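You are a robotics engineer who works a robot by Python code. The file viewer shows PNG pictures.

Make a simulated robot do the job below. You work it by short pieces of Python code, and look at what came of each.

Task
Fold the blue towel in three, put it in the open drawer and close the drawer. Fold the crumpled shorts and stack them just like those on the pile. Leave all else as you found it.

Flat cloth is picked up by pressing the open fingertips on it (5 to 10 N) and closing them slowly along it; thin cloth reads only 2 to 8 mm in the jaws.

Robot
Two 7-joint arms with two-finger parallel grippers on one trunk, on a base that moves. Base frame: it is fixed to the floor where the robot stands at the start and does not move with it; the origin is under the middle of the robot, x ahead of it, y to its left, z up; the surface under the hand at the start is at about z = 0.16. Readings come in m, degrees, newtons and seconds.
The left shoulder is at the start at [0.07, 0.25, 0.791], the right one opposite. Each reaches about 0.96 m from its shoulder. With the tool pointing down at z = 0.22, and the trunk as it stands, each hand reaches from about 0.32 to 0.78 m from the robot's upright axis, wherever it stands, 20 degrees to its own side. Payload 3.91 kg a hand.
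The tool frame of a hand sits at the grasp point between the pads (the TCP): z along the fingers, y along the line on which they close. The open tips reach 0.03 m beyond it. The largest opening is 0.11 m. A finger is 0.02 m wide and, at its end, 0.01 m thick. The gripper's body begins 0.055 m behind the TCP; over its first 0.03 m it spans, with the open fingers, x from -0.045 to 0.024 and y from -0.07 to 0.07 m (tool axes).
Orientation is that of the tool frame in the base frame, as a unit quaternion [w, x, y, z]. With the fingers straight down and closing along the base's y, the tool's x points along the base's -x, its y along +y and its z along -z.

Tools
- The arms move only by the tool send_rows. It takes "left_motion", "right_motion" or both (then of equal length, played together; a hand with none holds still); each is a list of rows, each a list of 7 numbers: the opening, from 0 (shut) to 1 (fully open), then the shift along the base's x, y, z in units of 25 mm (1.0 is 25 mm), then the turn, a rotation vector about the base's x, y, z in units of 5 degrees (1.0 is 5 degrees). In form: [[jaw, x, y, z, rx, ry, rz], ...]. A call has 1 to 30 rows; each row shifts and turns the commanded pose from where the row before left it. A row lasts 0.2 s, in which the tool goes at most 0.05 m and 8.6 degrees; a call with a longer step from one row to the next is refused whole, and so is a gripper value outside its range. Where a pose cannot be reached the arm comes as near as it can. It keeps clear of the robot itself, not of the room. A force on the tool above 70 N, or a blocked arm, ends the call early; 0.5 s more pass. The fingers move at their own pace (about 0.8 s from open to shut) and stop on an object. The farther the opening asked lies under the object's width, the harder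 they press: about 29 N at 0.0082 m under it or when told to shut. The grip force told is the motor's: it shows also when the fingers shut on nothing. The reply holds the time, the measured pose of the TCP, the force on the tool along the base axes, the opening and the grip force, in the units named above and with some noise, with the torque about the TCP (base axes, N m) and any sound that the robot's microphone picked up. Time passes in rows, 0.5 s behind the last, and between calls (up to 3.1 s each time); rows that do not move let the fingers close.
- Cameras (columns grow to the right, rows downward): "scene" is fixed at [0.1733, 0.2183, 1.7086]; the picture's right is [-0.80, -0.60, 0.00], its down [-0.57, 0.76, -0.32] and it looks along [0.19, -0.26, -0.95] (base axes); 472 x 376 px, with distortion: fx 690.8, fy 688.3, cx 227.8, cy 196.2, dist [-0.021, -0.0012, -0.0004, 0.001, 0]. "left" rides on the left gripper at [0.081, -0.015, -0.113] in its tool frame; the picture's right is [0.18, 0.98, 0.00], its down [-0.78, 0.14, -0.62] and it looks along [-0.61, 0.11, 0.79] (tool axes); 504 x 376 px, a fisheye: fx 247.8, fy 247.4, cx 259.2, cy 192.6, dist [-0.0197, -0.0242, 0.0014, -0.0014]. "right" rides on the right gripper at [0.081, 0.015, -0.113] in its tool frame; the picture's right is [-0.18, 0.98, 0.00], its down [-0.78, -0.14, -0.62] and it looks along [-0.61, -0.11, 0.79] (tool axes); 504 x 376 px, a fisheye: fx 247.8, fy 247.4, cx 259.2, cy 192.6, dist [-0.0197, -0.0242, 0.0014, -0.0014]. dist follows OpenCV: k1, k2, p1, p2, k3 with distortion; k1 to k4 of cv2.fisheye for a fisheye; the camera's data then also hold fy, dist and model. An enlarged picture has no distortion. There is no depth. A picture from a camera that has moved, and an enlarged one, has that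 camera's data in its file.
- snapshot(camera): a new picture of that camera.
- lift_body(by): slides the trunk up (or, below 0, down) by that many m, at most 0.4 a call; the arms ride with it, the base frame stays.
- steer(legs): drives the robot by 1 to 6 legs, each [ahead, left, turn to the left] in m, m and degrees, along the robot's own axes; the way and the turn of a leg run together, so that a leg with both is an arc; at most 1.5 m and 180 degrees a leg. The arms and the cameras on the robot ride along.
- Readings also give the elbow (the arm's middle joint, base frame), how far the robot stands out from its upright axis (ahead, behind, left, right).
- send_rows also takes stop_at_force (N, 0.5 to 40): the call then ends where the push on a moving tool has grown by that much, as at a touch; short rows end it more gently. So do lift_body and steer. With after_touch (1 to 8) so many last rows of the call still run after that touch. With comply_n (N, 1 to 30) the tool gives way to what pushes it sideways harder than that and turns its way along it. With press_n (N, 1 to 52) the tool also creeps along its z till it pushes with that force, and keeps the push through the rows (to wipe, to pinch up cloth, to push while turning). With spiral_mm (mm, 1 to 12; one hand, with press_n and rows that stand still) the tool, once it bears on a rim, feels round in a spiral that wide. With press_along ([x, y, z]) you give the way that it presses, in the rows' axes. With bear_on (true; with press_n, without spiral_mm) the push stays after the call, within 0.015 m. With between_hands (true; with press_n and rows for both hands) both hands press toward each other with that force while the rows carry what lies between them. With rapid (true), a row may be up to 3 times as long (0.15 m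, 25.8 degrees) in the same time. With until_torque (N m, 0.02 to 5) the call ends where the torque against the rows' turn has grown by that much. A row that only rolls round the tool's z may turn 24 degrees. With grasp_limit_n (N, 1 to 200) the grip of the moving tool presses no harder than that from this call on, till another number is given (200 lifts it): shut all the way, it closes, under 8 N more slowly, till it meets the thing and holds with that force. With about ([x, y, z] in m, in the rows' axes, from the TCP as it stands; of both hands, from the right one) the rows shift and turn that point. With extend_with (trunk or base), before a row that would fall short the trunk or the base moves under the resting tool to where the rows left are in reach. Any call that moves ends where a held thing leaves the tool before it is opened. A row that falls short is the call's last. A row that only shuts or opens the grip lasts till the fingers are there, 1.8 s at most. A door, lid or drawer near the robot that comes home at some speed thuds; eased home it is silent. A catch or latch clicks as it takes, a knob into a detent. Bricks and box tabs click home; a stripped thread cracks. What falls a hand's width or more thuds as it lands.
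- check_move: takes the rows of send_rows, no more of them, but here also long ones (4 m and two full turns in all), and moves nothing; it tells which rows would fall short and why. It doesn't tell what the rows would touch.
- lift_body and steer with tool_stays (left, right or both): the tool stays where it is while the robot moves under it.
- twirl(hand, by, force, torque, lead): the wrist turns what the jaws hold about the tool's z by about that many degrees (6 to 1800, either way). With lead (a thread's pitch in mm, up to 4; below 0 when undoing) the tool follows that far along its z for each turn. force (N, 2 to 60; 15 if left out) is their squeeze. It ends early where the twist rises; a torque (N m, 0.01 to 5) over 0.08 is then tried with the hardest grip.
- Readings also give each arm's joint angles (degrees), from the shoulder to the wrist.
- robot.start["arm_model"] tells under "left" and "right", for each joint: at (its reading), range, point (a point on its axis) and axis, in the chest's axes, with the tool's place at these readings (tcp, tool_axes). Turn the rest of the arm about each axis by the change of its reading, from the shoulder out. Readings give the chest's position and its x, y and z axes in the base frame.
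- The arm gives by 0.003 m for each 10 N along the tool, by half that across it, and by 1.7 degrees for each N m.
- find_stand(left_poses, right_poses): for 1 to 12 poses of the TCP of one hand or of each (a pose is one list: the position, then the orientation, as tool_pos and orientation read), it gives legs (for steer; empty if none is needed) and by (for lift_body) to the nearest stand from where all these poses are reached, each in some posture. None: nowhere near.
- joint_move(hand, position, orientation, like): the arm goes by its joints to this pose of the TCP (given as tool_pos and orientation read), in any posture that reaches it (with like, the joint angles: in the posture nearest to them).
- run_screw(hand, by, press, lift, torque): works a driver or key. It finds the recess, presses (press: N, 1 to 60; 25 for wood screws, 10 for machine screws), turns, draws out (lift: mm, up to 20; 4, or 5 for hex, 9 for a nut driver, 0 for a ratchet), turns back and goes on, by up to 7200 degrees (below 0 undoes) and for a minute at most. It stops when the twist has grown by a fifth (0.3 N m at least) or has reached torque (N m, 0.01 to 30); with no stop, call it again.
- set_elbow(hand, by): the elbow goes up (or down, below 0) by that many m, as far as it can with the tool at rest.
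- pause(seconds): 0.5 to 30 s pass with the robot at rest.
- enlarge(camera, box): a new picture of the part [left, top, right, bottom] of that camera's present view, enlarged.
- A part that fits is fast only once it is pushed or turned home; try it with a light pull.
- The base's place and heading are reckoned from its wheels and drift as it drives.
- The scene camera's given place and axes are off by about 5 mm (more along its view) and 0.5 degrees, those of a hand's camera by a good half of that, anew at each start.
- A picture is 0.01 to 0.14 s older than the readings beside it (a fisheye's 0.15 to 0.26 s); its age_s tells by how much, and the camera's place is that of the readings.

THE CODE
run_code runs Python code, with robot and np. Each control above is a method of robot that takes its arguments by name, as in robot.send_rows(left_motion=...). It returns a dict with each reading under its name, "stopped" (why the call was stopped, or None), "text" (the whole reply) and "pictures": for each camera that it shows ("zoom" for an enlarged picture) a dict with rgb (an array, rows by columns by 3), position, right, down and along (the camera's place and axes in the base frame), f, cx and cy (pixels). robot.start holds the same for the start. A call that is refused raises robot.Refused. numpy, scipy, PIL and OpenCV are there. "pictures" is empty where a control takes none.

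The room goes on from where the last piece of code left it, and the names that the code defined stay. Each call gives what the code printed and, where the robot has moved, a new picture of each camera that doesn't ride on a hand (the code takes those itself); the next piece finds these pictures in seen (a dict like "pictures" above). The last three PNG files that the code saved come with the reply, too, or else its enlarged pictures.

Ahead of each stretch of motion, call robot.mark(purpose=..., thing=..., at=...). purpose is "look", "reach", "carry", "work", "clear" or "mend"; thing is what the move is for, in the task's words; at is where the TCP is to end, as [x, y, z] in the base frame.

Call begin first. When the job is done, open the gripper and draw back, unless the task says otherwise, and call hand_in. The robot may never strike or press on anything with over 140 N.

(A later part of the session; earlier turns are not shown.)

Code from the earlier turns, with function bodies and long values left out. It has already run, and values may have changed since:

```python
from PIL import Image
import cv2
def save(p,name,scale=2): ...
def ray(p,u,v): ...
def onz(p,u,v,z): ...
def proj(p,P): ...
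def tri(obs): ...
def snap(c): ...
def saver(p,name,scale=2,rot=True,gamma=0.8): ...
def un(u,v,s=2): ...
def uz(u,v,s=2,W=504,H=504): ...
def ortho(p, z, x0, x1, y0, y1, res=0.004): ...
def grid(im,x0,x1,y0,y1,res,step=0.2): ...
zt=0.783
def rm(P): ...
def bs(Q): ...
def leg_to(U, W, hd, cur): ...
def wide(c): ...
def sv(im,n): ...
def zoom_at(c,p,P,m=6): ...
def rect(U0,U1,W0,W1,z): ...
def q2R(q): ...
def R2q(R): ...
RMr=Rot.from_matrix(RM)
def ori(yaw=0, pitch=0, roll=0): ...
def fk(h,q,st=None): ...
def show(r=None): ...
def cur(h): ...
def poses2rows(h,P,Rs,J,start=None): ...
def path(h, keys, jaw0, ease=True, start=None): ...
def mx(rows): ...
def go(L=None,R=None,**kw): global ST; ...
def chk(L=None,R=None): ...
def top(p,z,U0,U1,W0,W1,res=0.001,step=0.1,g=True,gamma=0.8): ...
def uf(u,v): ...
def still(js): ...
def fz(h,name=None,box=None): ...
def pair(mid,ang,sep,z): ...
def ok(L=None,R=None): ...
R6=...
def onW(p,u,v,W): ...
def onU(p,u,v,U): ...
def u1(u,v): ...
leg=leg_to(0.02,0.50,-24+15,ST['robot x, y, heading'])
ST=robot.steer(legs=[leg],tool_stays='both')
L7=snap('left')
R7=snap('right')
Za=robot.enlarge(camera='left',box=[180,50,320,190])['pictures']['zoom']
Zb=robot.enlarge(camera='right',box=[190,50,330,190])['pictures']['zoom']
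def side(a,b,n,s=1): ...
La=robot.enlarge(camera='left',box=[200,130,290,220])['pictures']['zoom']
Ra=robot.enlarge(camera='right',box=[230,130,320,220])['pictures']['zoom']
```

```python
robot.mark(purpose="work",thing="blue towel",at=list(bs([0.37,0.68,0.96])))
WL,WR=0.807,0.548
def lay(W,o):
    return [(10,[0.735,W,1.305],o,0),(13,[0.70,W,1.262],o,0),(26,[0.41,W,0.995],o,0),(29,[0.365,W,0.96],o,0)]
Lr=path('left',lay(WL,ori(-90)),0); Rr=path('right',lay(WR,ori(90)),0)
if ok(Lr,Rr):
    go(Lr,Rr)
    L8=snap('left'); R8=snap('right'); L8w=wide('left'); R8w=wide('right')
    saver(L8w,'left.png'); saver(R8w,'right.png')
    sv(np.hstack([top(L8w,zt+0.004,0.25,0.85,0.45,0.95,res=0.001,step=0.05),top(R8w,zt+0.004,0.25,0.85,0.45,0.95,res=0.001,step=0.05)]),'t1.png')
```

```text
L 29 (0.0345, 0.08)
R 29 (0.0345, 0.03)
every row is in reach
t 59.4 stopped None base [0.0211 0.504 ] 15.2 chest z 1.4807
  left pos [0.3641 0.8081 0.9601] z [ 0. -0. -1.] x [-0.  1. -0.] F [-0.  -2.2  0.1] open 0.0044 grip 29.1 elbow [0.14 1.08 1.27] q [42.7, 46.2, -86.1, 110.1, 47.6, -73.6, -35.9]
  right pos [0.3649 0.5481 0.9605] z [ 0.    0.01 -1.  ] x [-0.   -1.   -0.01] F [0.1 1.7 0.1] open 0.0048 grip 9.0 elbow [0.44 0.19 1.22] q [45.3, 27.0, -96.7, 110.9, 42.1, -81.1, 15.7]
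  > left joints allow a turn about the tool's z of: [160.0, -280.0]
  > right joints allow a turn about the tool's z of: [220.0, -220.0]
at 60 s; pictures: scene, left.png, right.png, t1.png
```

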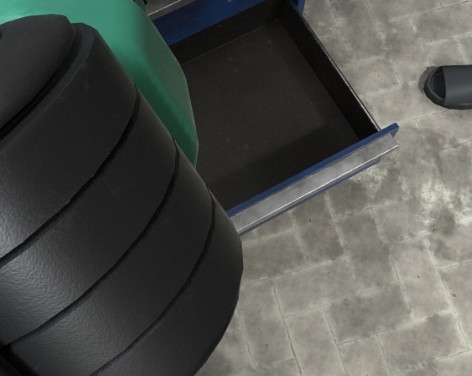

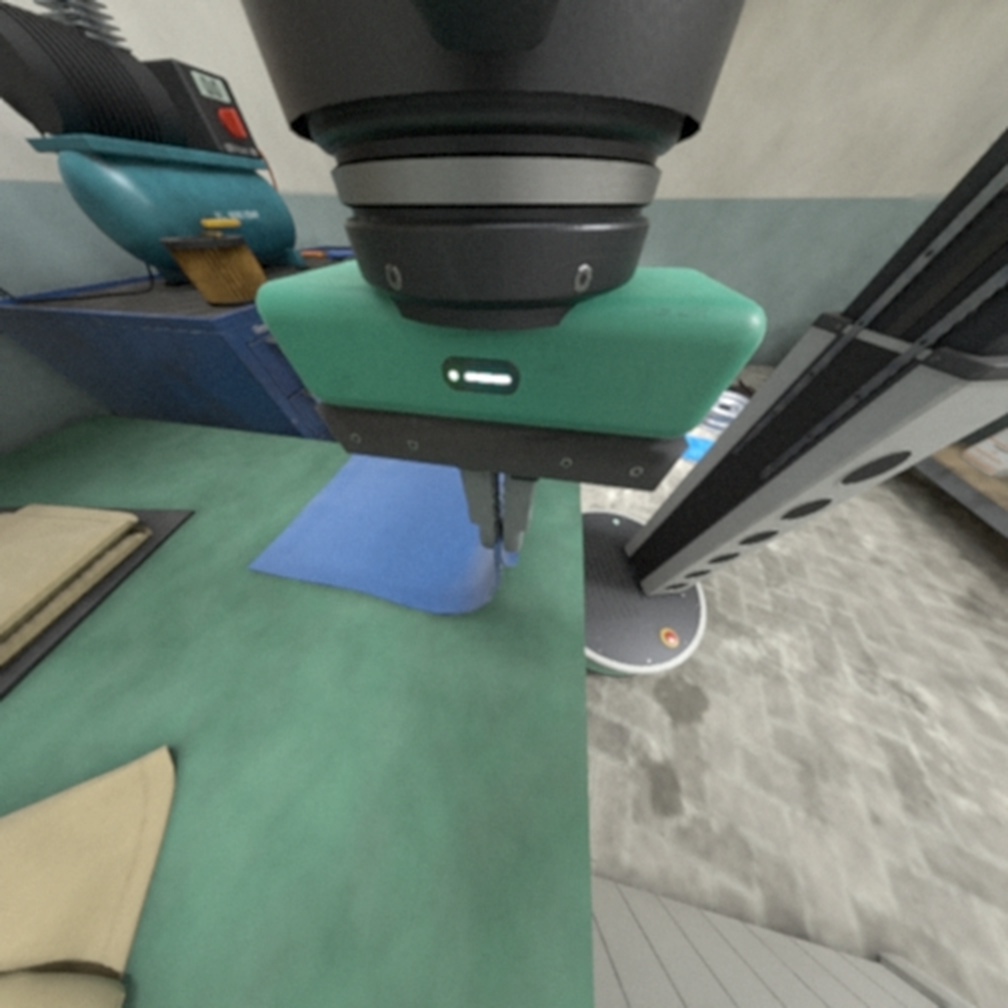

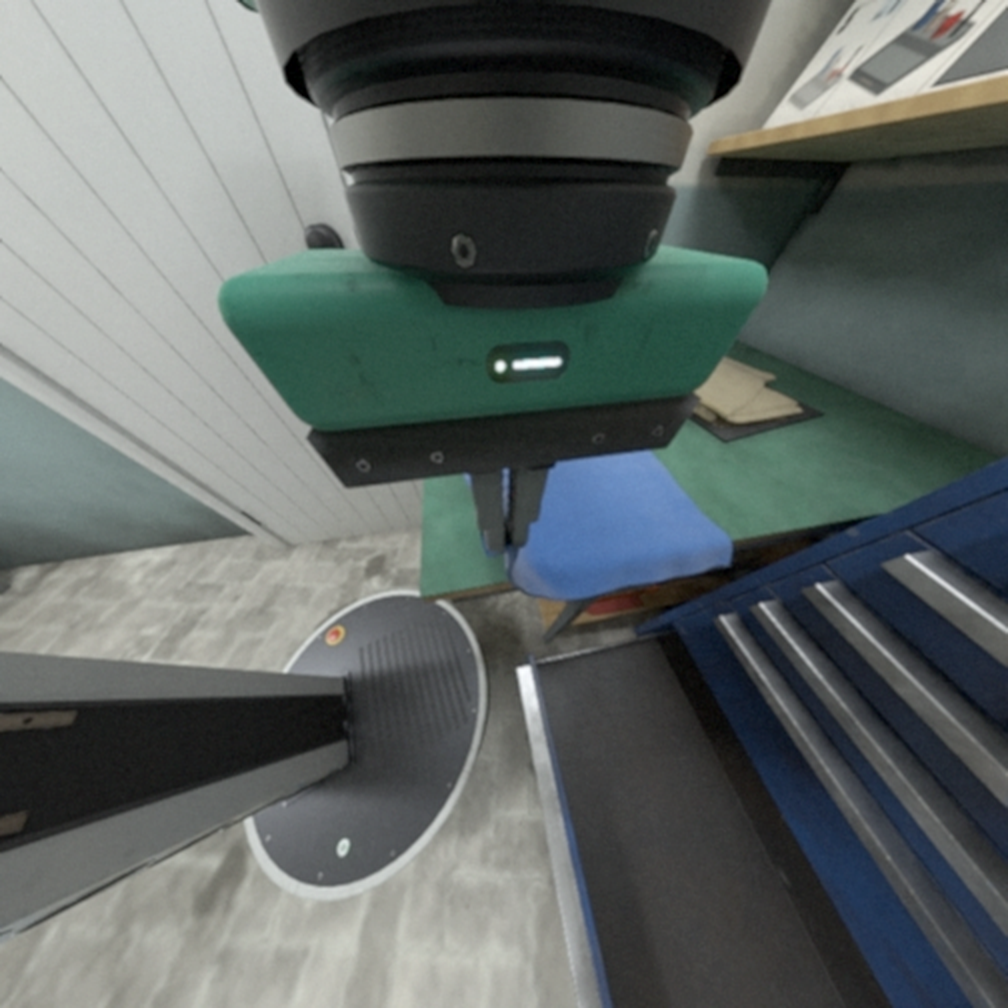

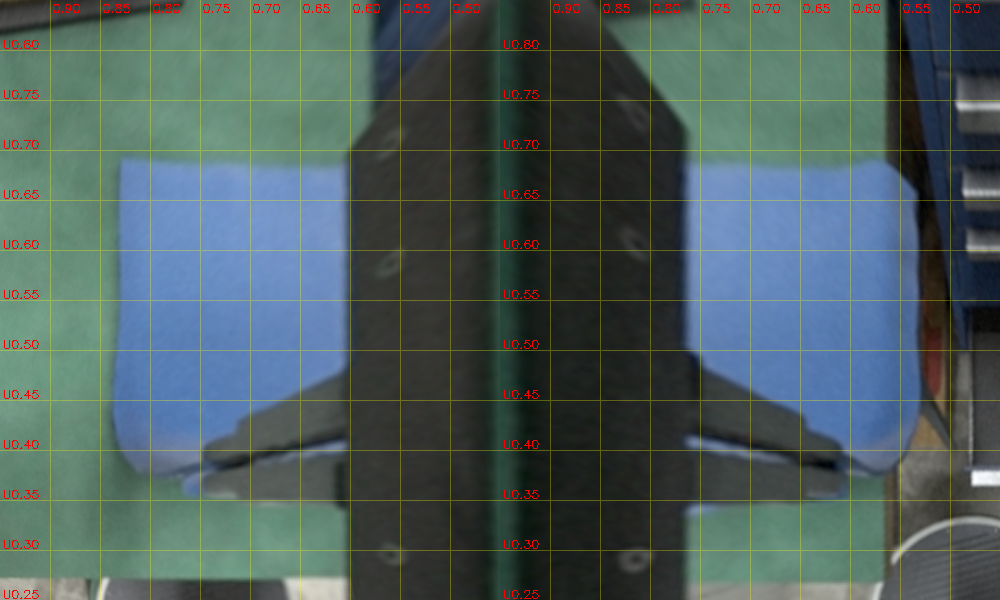

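```python
show()
Za=robot.enlarge(camera='left',box=[225,50,335,170])['pictures']['zoom']; Zb=robot.enlarge(camera='right',box=[150,60,290,190])['pictures']['zoom']
side(Za,Zb,'z1.png')
def sideview(p,W,U0,U1,z0,z1,res=0.0005,step=0.02):
    Us=U0+res*np.arange(int(round((U1-U0)/res))); Zs=z1-res*np.arange(int(round((z1-z0)/res)))
    Zg,Ug=np.meshgrid(Zs,Us,indexing='ij')
    uv=proj(p,bs(np.stack([Ug.ravel(),np.full(Ug.size,W),Zg.ravel()],1))).astype(np.float32)
    im=cv2.remap(p['rgb'],uv[:,0].reshape(Ug.shape),uv[:,1].reshape(Ug.shape),cv2.INTER_CUBIC); o=im.copy()
    for x in np.arange(U0,U1,step):
        c=int(round((x-U0)/res)); cv2.line(o,(c,0),(c,o.shape[0]),(255,255,0),1); cv2.putText(im,'%.2f'%x,(c,12),0,0.35,(255,0,0),1)
    for z in np.arange(z0,z1,step):
        r=int(round((z1-z)/res)); cv2.line(o,(0,r),(o.shape[1],r),(255,255,0),1); cv2.putText(im,'%.2f'%z,(0,r),0,0.35,(255,0,0),1)
    return cv2.addWeighted(im,0.75,o,0.25,0)
sv(sideview(L8,0.828,0.30,0.74,0.74,0.98),'t1.png')
print(rm(onz(L8w,*uz(251,568),zt+0.003)))
```

```text
t 59.4 stopped None base [0.0211 0.504 ] 15.2 chest z 1.4807
  left pos [0.3641 0.8081 0.9601] z [ 0. -0. -1.] x [-0.  1. -0.] F [-0.  -2.2  0.1] open 0.0044 grip 29.1 elbow [0.14 1.08 1.27] q [42.7, 46.2, -86.1, 110.1, 47.6, -73.6, -35.9]
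  right pos [0.3649 0.5481 0.9605] z [ 0.    0.01 -1.  ] x [-0.   -1.   -0.01] F [0.1 1.7 0.1] open 0.0048 grip 9.0 elbow [0.44 0.19 1.22] q [45.3, 27.0, -96.7, 110.9, 42.1, -81.1, 15.7]
  > left joints allow a turn about the tool's z of: [160.0, -280.0]
  > right joints allow a turn about the tool's z of: [220.0, -220.0]
[0.6886 0.8288 0.786 ]
at 60 s; pictures: z1.png, t1.png
```

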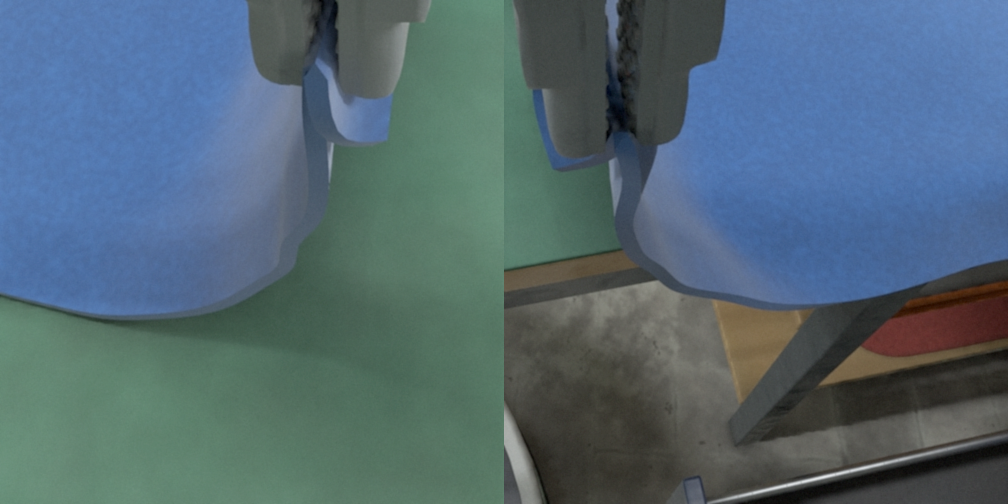

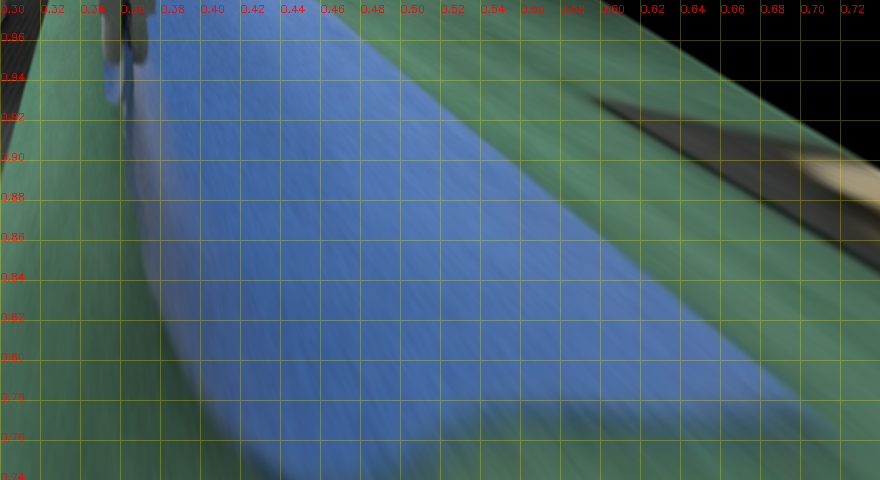

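```python
def tcp_at(tip,R):
    z=(RMr.inv()*R).apply([0,0,1.]); return list(np.array(tip)-0.03*z)
def fold1(W,W2,yaw):
    ks=[(4,(0.378,W,0.903),5),(8,(0.43,W2,0.868),15),(12,(0.475,W2,0.825),24),(14,(0.488,W2,0.805),27)]
    return [(n,tcp_at(t,ori(yaw,p)),ori(yaw,p),0) for n,t,p in ks]
Lr=path('left',fold1(0.807,0.806,-90),0); Rr=path('right',fold1(0.549,0.551,90),0)
robot.mark(purpose="work",thing="blue towel",at=list(bs([0.50,0.68,0.83])))
if ok(Lr,Rr):
    go(Lr,Rr)
    L9=snap('left'); R9=snap('right')
    saver(L9,'left.png'); saver(R9,'right.png')
```

```text
L 14 (0.0192, 2.5)
R 14 (0.0193, 2.5)
every row is in reach
t 63.7 stopped None base [0.0211 0.504 ] 15.2 chest z 1.4808
  left pos [0.5026 0.8053 0.8303] z [-0.46  0.   -0.89] x [0. 1. 0.] F [-0.4 -0.2  0.2] open 0.0044 grip 28.7 elbow [0.29 0.89 1.21] q [47.4, 9.7, -84.3, 38.2, 71.3, -82.4, -73.8]
  right pos [0.5011 0.5508 0.8312] z [-0.45 -0.01 -0.89] x [ 0.01 -1.    0.  ] F [-1.4  0.5  0.6] open 0.0044 grip 8.4 elbow [0.44 0.27 1.2 ] q [44.2, 14.9, -87.2, 56.4, 80.2, -73.1, -35.4]
  > left joints allow a turn about the tool's z of: [90.0, -250.0]
  > right joints allow a turn about the tool's z of: [210.0, -130.0]
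at 64 s; pictures: scene, left.png, right.png
```

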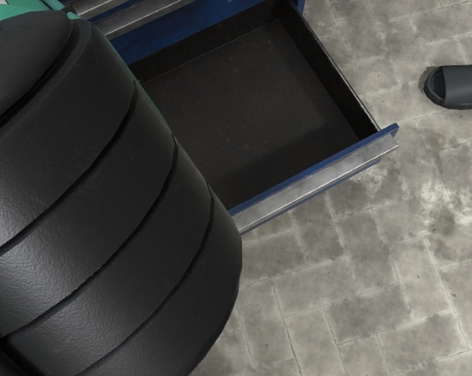

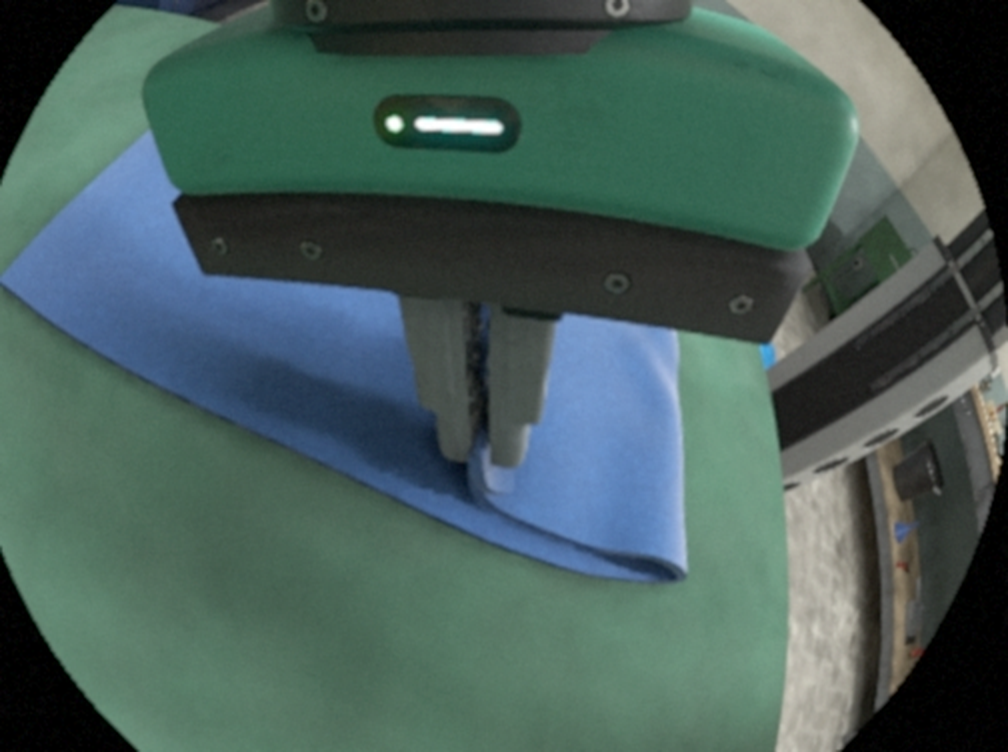

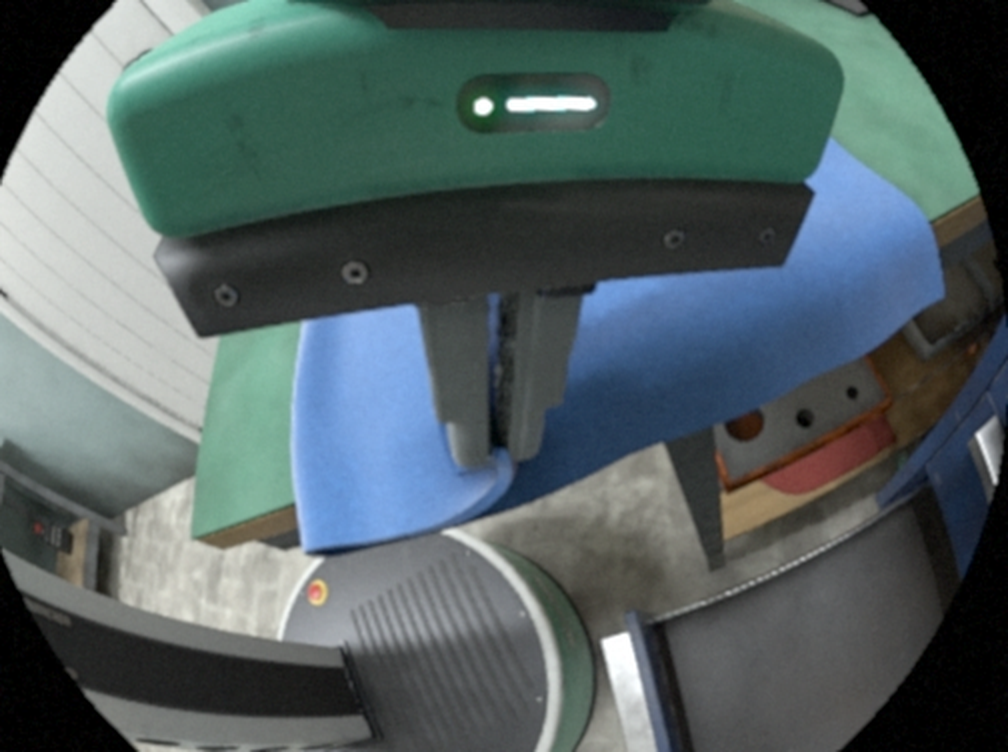

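```python
sv(np.hstack([top(L9,zt+0.008,0.3,0.72,0.7,0.9,res=0.0005,step=0.02),top(R9,zt+0.008,0.3,0.72,0.48,0.68,res=0.0005,step=0.02)]),'t1.png')
print(rm(onz(L9,*uf(687,570),zt+0.008)),rm(onz(L9,*uf(0,280),zt+0.003)),rm(onz(R9,*uf(297,500),zt+0.008)))
```

```text
[0.3801 0.8261 0.791 ] [0.6931 0.8274 0.786 ] [0.382  0.5619 0.791 ]
at 64 s; pictures: t1.png
```

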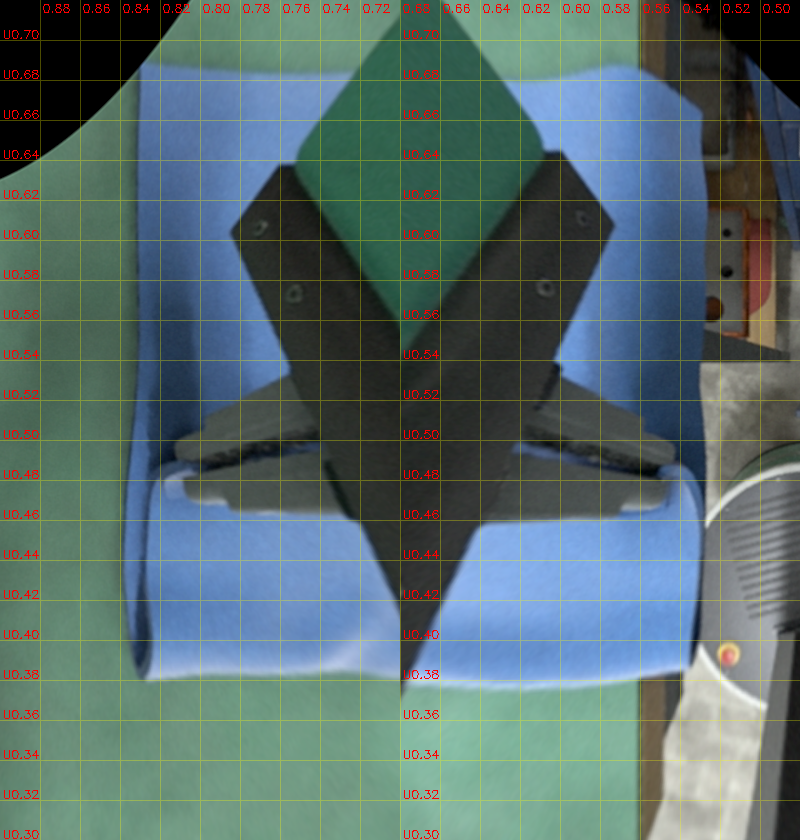

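```python
x,e=tri([(R6,*uz(255,382)),(R8w,*uz(322,238)),(R7,*uf(153,270))]); print('knob',rm(x),e)
robot.mark(purpose="clear",thing="blue towel",at=list(bs([0.62,0.69,1.0])))
def rel(h,yaw,W2):
    p,_=cur(h)
    return path(h,[(3,p+[0.002,0,0.005],ori(yaw,27),0.3),(6,p+[0.02,0,0.05],ori(yaw,22),0.38),(13,[0.63,W2,1.0],ori(yaw,0),0.38)],0)
Lr=rel('left',-90,0.81); Rr=rel('right',90,0.585)
if ok(Lr,Rr):
    go(Lr,Rr)
    L10=snap('left'); R10=snap('right')
    saver(L10,'left.png'); saver(R10,'right.png')
    sv(np.hstack([top(L10,zt+0.006,0.32,0.74,0.62,0.87,res=0.0005,step=0.02),top(R10,zt+0.006,0.32,0.74,0.5,0.75,res=0.0005,step=0.02)]),'t1.png')
```

```text
knob [0.1417 1.1628 1.0342] [0.0025, 0.0016, 0.0011]
L 13 (0.0307, 3.14)
R 13 (0.0315, 3.14)
every row is in reach
t 66.9 stopped None base [0.0211 0.5039] 15.2 chest z 1.4809
  left pos [0.6298 0.8103 1.0009] z [-0.  0. -1.] x [-0.  1.  0.] F [-0.4  0.2 -0.1] open 0.0414 grip 0.1 elbow [0.31 0.97 1.29] q [59.6, 20.8, -81.2, 65.1, 65.0, -76.2, -59.9]
  right pos [0.6299 0.5851 1.0003] z [-0.    0.01 -1.  ] x [-0.   -1.   -0.01] F [-0.4 -0.3  0.2] open 0.0414 grip 0.1 elbow [0.51 0.25 1.3 ] q [60.7, 21.3, -88.3, 76.5, 65.0, -74.8, -16.6]
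  > left joints allow a turn about the tool's z of: [110.0, -270.0]
  > right joints allow a turn about the tool's z of: [230.0, -160.0]
at 67 s; pictures: scene, left.png, right.png, t1.png
```

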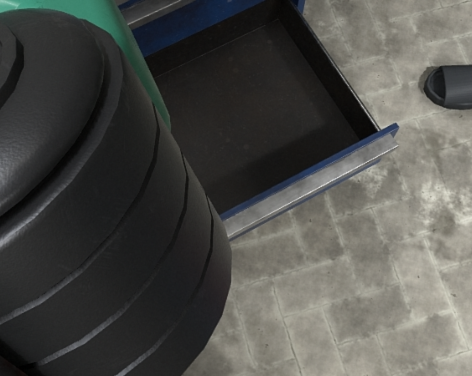

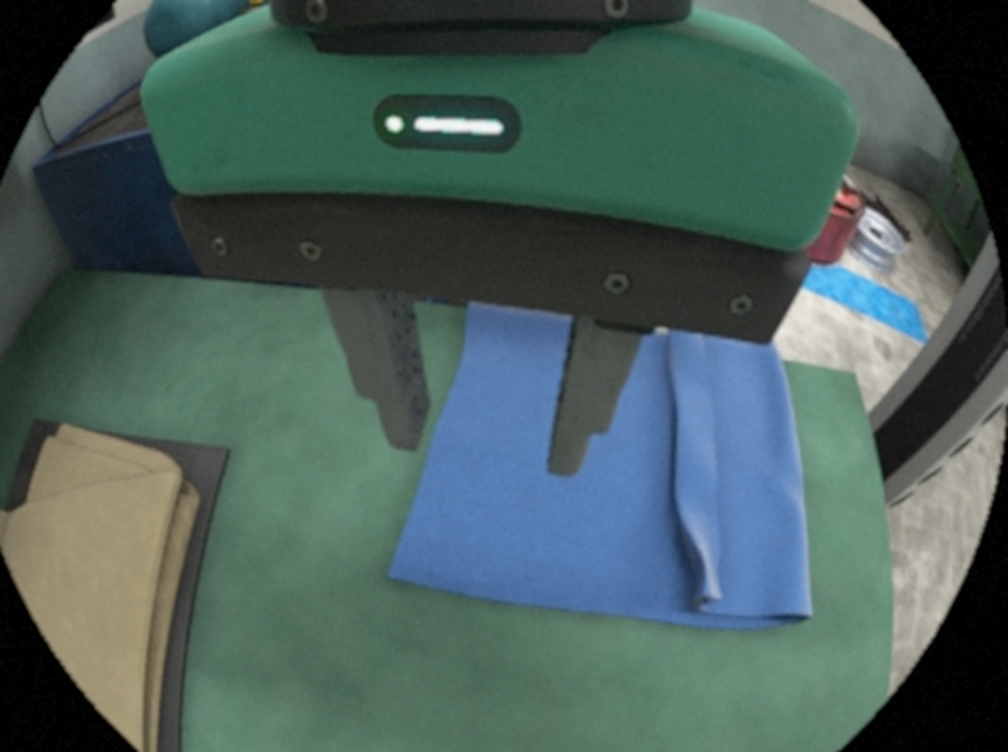

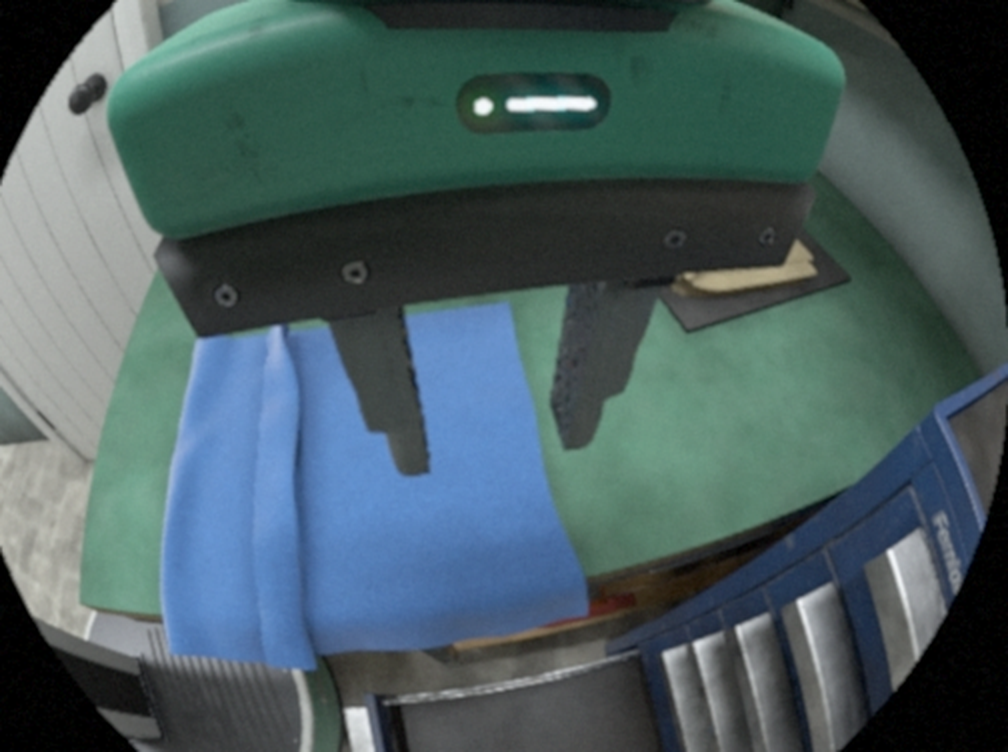

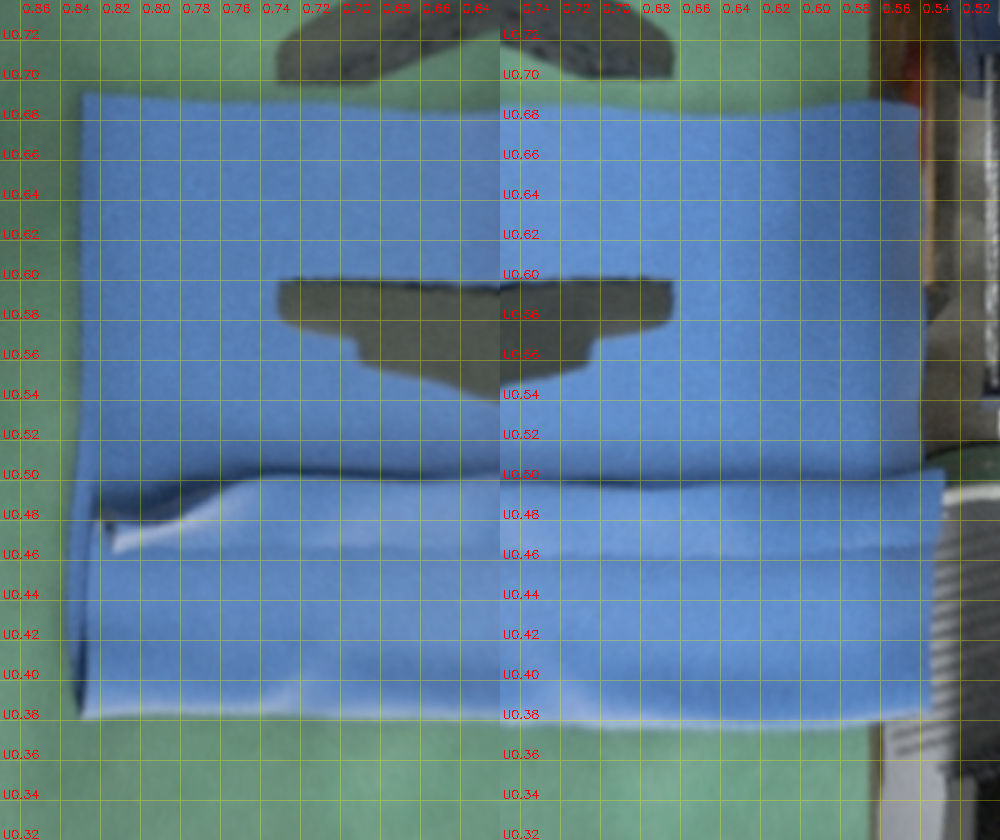

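```python
Za=zoom_at('left',L10,rect(0.44,0.52,0.72,0.84,zt+0.01),m=10); Zb=zoom_at('right',R10,rect(0.44,0.52,0.53,0.66,zt+0.01),m=10)
side(Za,Zb,'z1.png',s=2)
```

```text
at 67 s; pictures: none, as the robot has not moved
```

View /workdir/runs/start0/z1.png

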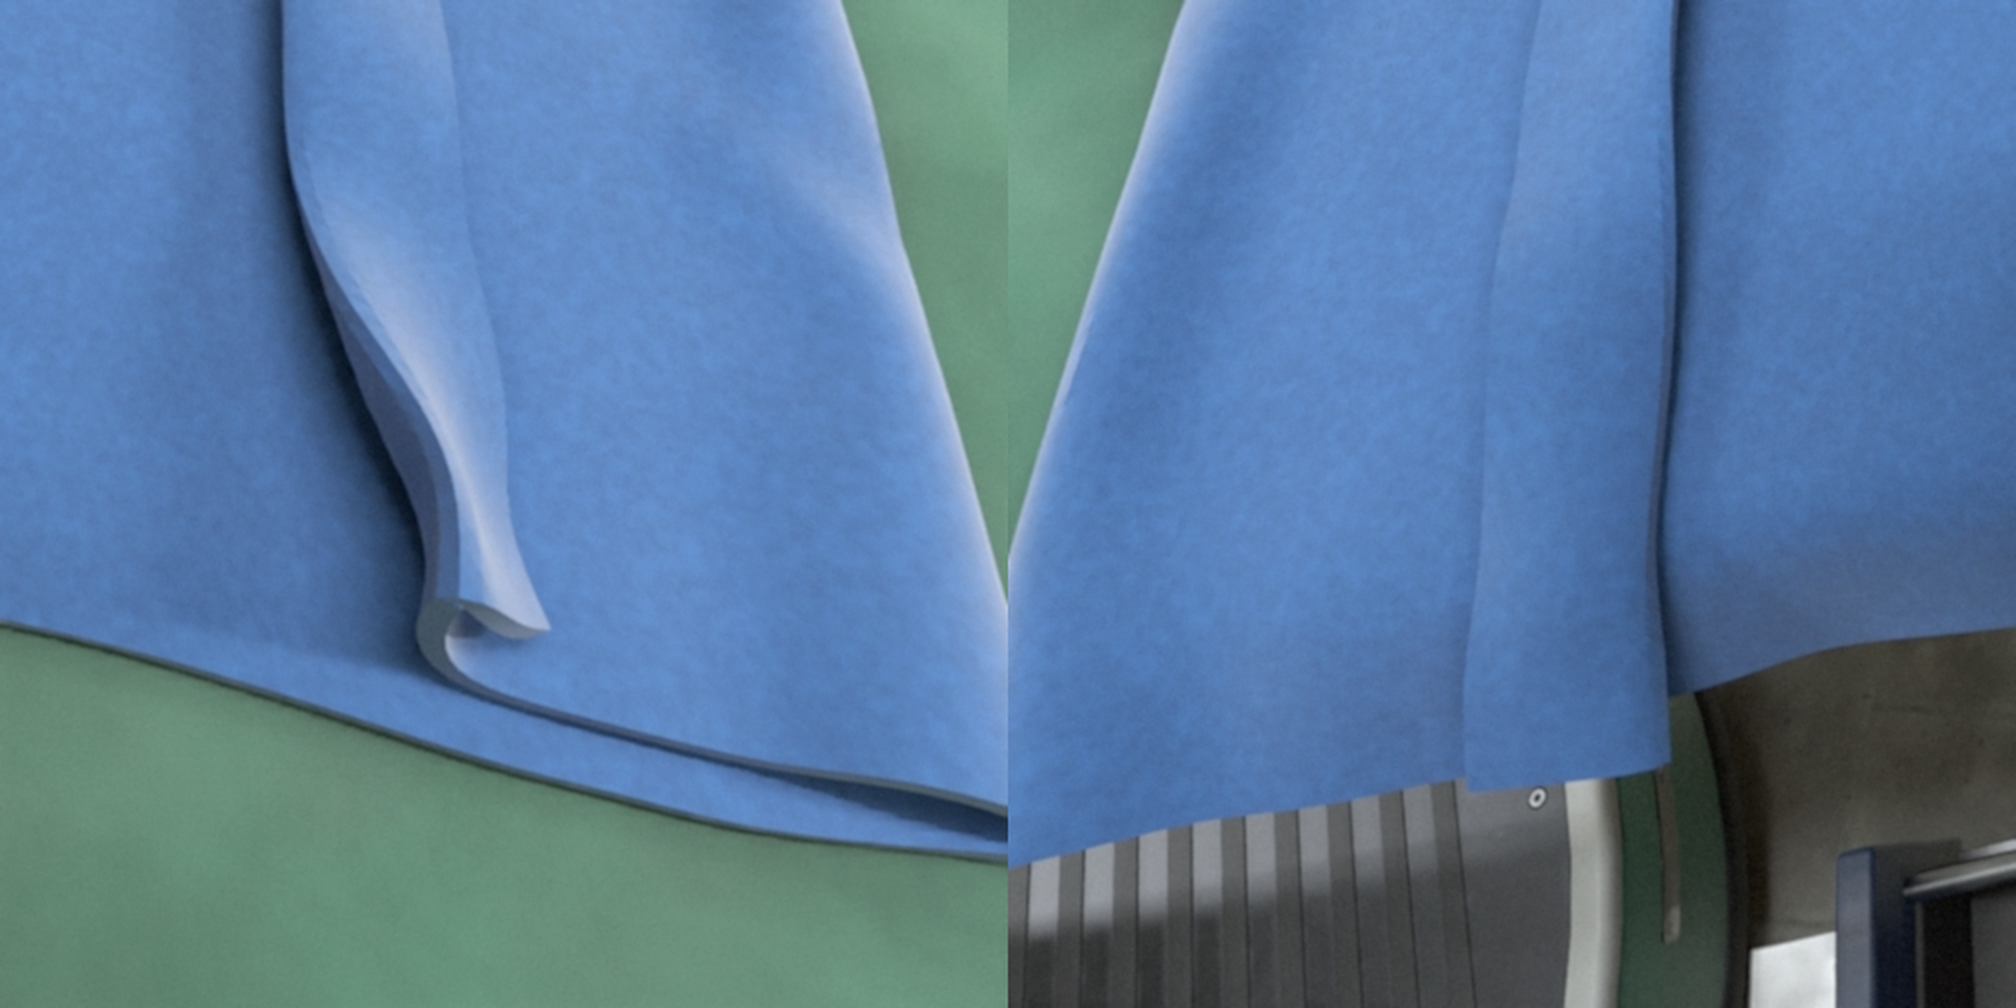

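```python
robot.mark(purpose="mend",thing="blue towel",at=list(bs([0.55,0.68,0.825])))
ST=robot.lift_body(by=-0.11)
Lr=path('left',[(7,[0.445,0.808,0.86],ori(-90),0.03),(10,[0.44,0.808,0.825],ori(-90),0.03),(17,[0.525,0.805,0.826],ori(-90),0.03),(21,[0.555,0.785,0.828],ori(-90),0.03),(26,[0.60,0.795,0.90],ori(-90),0.38)],0.38)
Rr=path('right',[(7,[0.445,0.546,0.86],ori(90),0.03),(10,[0.44,0.546,0.8215],ori(90),0.03),(17,[0.525,0.549,0.823],ori(90),0.03),(21,[0.555,0.58,0.827],ori(90),0.03),(26,[0.60,0.59,0.90],ori(90),0.38)],0.38)
k=0
def sv(im,n='t'):
    global k
    k+=1; Image.fromarray(im).save('%s_%03d.png'%(n.split('.')[0],k))
def saver(p,name='p',scale=2,rot=True,gamma=0.8):
    a=(255*(p['rgb']/255.)**gamma).astype(np.uint8)
    im=Image.fromarray(a); im=im.resize((im.width*scale,im.height*scale),Image.LANCZOS)
    if rot: im=im.rotate(180)
    sv(np.array(im),name)
def side(a,b,n='s',s=1):
    im=Image.fromarray(np.hstack([(255*(x['rgb'][::-1,::-1]/255.)**0.8).astype(np.uint8) for x in (a,b)]))
    sv(np.array(im.resize((im.width*s,im.height*s),Image.LANCZOS)),n)
if ok(Lr,Rr):
    go(Lr,Rr)
    L11=snap('left'); R11=snap('right')
    saver(L11,'left'); saver(R11,'right')
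    sv(np.hstack([top(L11,zt+0.006,0.32,0.74,0.62,0.87,res=0.0005,step=0.02),top(R11,zt+0.006,0.32,0.74,0.5,0.75,res=0.0005,step=0.02)]))
```

```text
L 26 (0.0389, 0.04)
R 26 (0.0397, 0.06)
every row is in reach
t 74.3 stopped None base [0.0211 0.5039] 15.2 chest z 1.3713
  left pos [0.6005 0.7952 0.9   ] z [ 0.  0. -1.] x [0. 1. 0.] F [-0.4 -0.2 -0.2] open 0.0422 grip 0.1 elbow [0.29 0.99 1.18] q [58.5, 24.0, -81.2, 74.1, 63.2, -77.8, -54.7]
  right pos [0.6005 0.5907 0.9   ] z [-0. -0. -1.] x [ 0. -1.  0.] F [-0.2 -0.4  0.1] open 0.0422 grip 0.0 elbow [0.5  0.24 1.19] q [60.6, 21.8, -89.0, 81.9, 63.9, -76.8, -12.0]
  > left joints allow a turn about the tool's z of: [120.0, -270.0]
  > right joints allow a turn about the tool's z of: [220.0, -160.0]
at 74 s; pictures: scene, left_001.png, right_002.png, t_003.png
```

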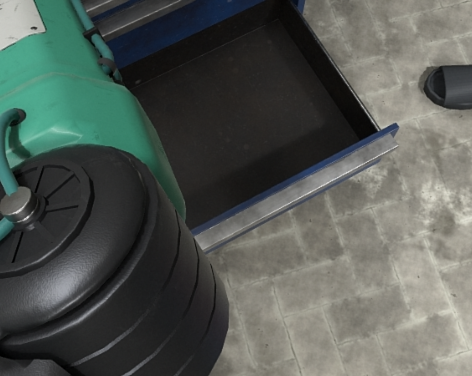

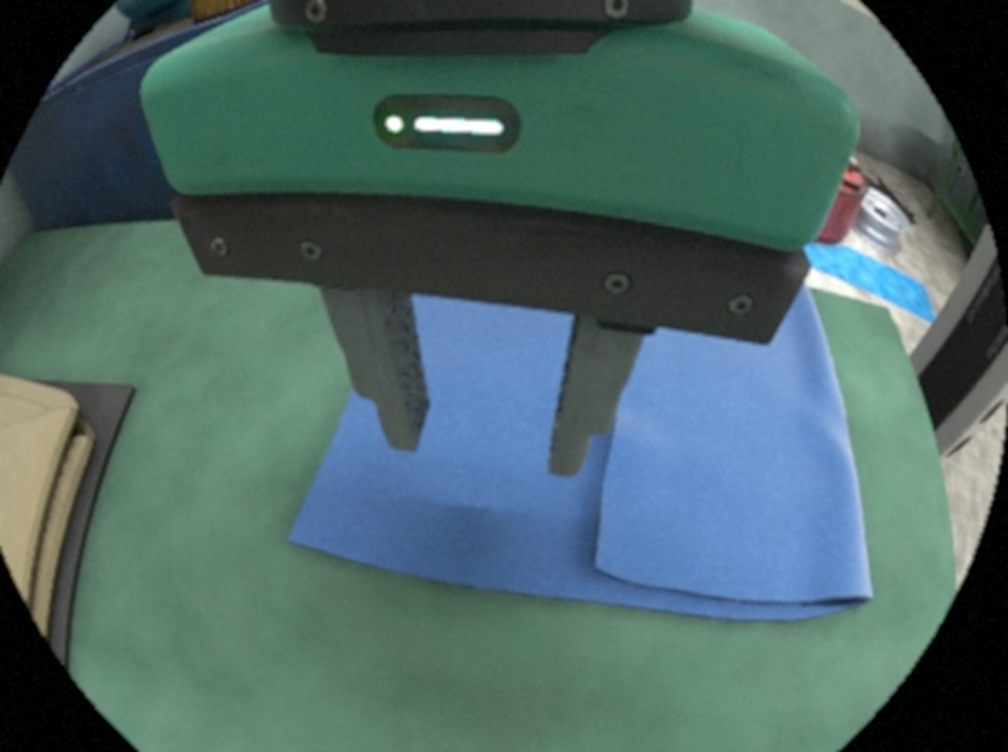

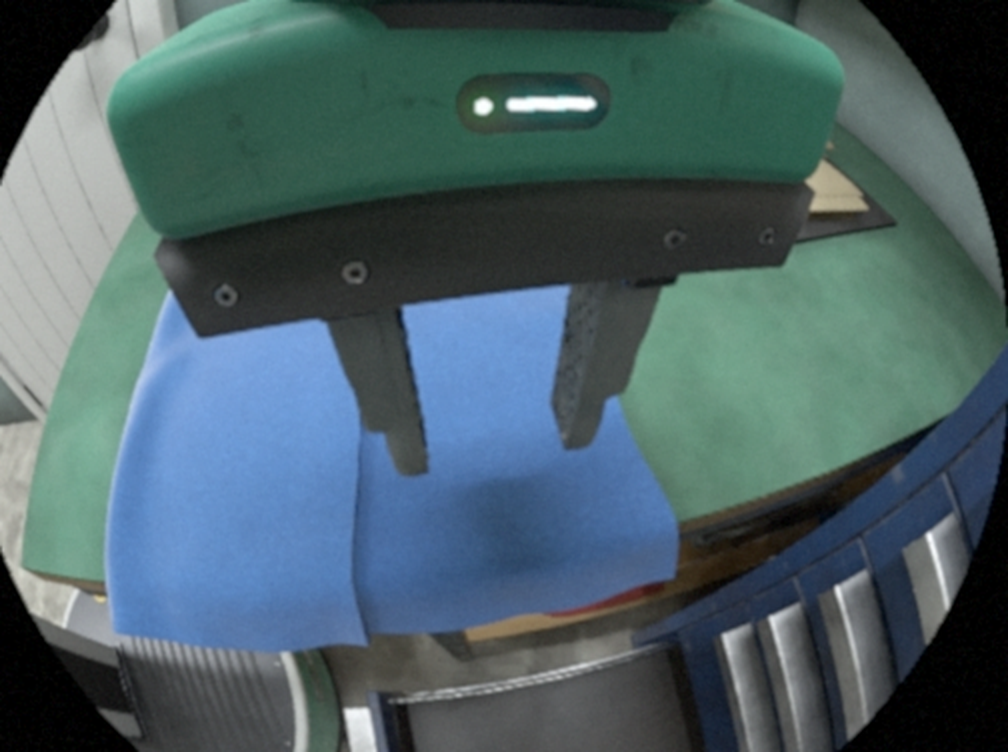

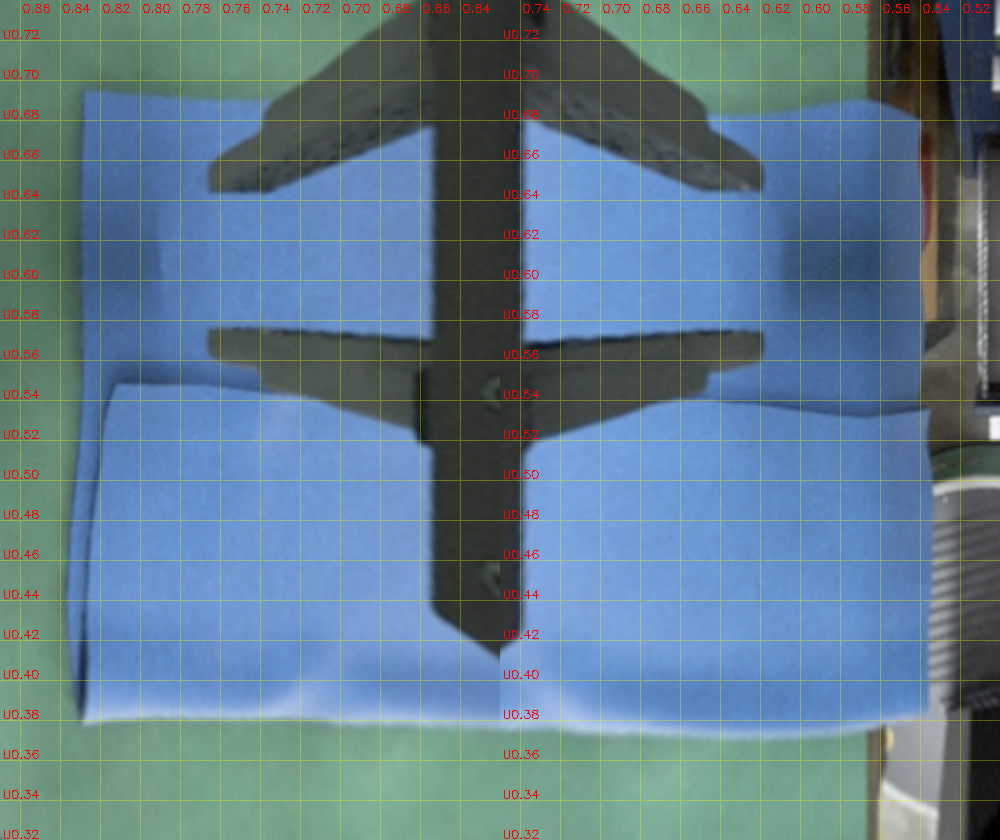

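```python
robot.mark(purpose="reach",thing="blue towel",at=list(bs([0.665,0.70,0.815])))
Lr=path('left',[(4,[0.662,0.811,0.85],ori(-90),0.38),(7,[0.667,0.812,0.818],ori(-90),0.38)],0.38)
Rr=path('right',[(4,[0.657,0.585,0.85],ori(90),0.38),(7,[0.661,0.584,0.817],ori(90),0.38)],0.38)
if ok(Lr,Rr):
    go(Lr,Rr)
    js=still([0.38]*3+list(np.linspace(0.38,0,8)[1:])+[0])
    go(js,js,press_n=7)
    side(fz('left'),fz('right'))
```

```text
L 7 (0.0272, 0.07)
R 7 (0.0254, 0.07)
every row is in reach
t 76.1 stopped None base [0.0211 0.5039] 15.2 chest z 1.3713
  left pos [0.6675 0.8121 0.8179] z [-0. -0. -1.] x [-0.  1. -0.] F [-0.   0.1  0.4] open 0.0422 grip 0.1 elbow [0.33 0.9  1.16] q [56.8, 9.2, -79.5, 39.9, 64.8, -67.9, -72.5]
  right pos [0.6603 0.5839 0.816 ] z [ 0.01  0.   -1.  ] x [ 0. -1. -0.] F [-0.1 -0.4  0.2] open 0.0422 grip 0.1 elbow [0.49 0.29 1.16] q [57.1, 15.2, -89.6, 59.6, 64.8, -67.1, -25.5]
  > left joints allow a turn about the tool's z of: [100.0, -250.0]
  > right joints allow a turn about the tool's z of: [230.0, -150.0]
t 83.8 stopped None base [0.0211 0.504 ] 15.2 chest z 1.3712
  left pos [0.6664 0.8118 0.8164] z [-0.  0. -1.] x [-0.01  1.    0.  ] F [-1.8  0.7  6.8] open 0.0096 grip 27.2 elbow [0.33 0.89 1.16] q [56.7, 8.8, -79.4, 39.0, 64.6, -67.9, -72.7]
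  right pos [0.6609 0.5838 0.8138] z [ 0.  0. -1.] x [ 0. -1. -0.] F [-0.2 -1.   6.8] open 0.0 grip 13.9 elbow [0.49 0.29 1.16] q [56.7, 14.9, -89.2, 58.6, 65.0, -66.8, -26.4]
  > left joints allow a turn about the tool's z of: [100.0, -250.0]
  > right joints allow a turn about the tool's z of: [230.0, -140.0]
at 84 s; pictures: scene, s_004.png
```

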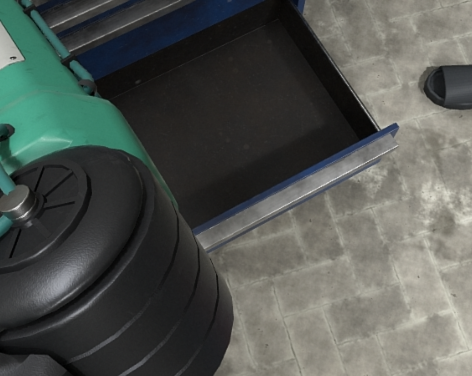

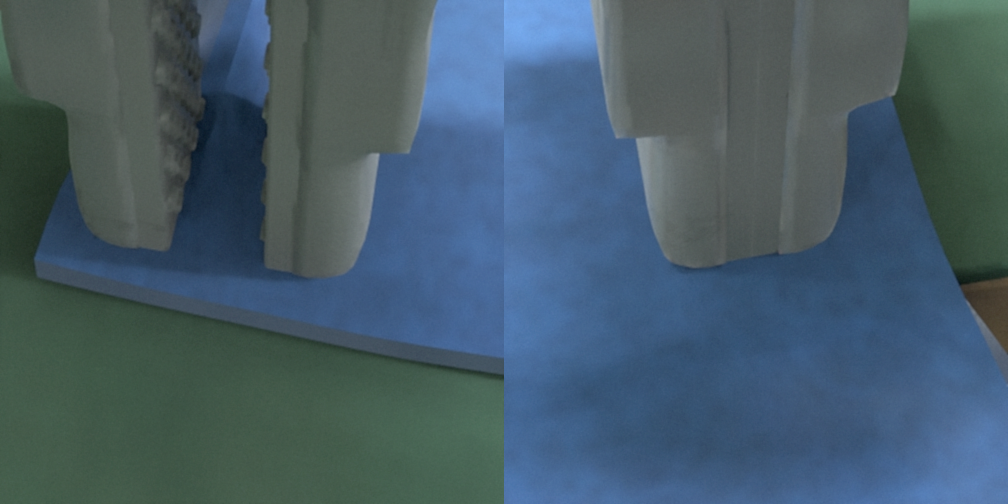

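```python
L12=snap('left'); R12=snap('right')
saver(L12,'left'); saver(R12,'right')
side(fz('left',box=[230,135,290,195]),fz('right',box=[225,135,285,195]))
```

```text
at 84 s; pictures: left_005.png, right_006.png, s_007.png
```

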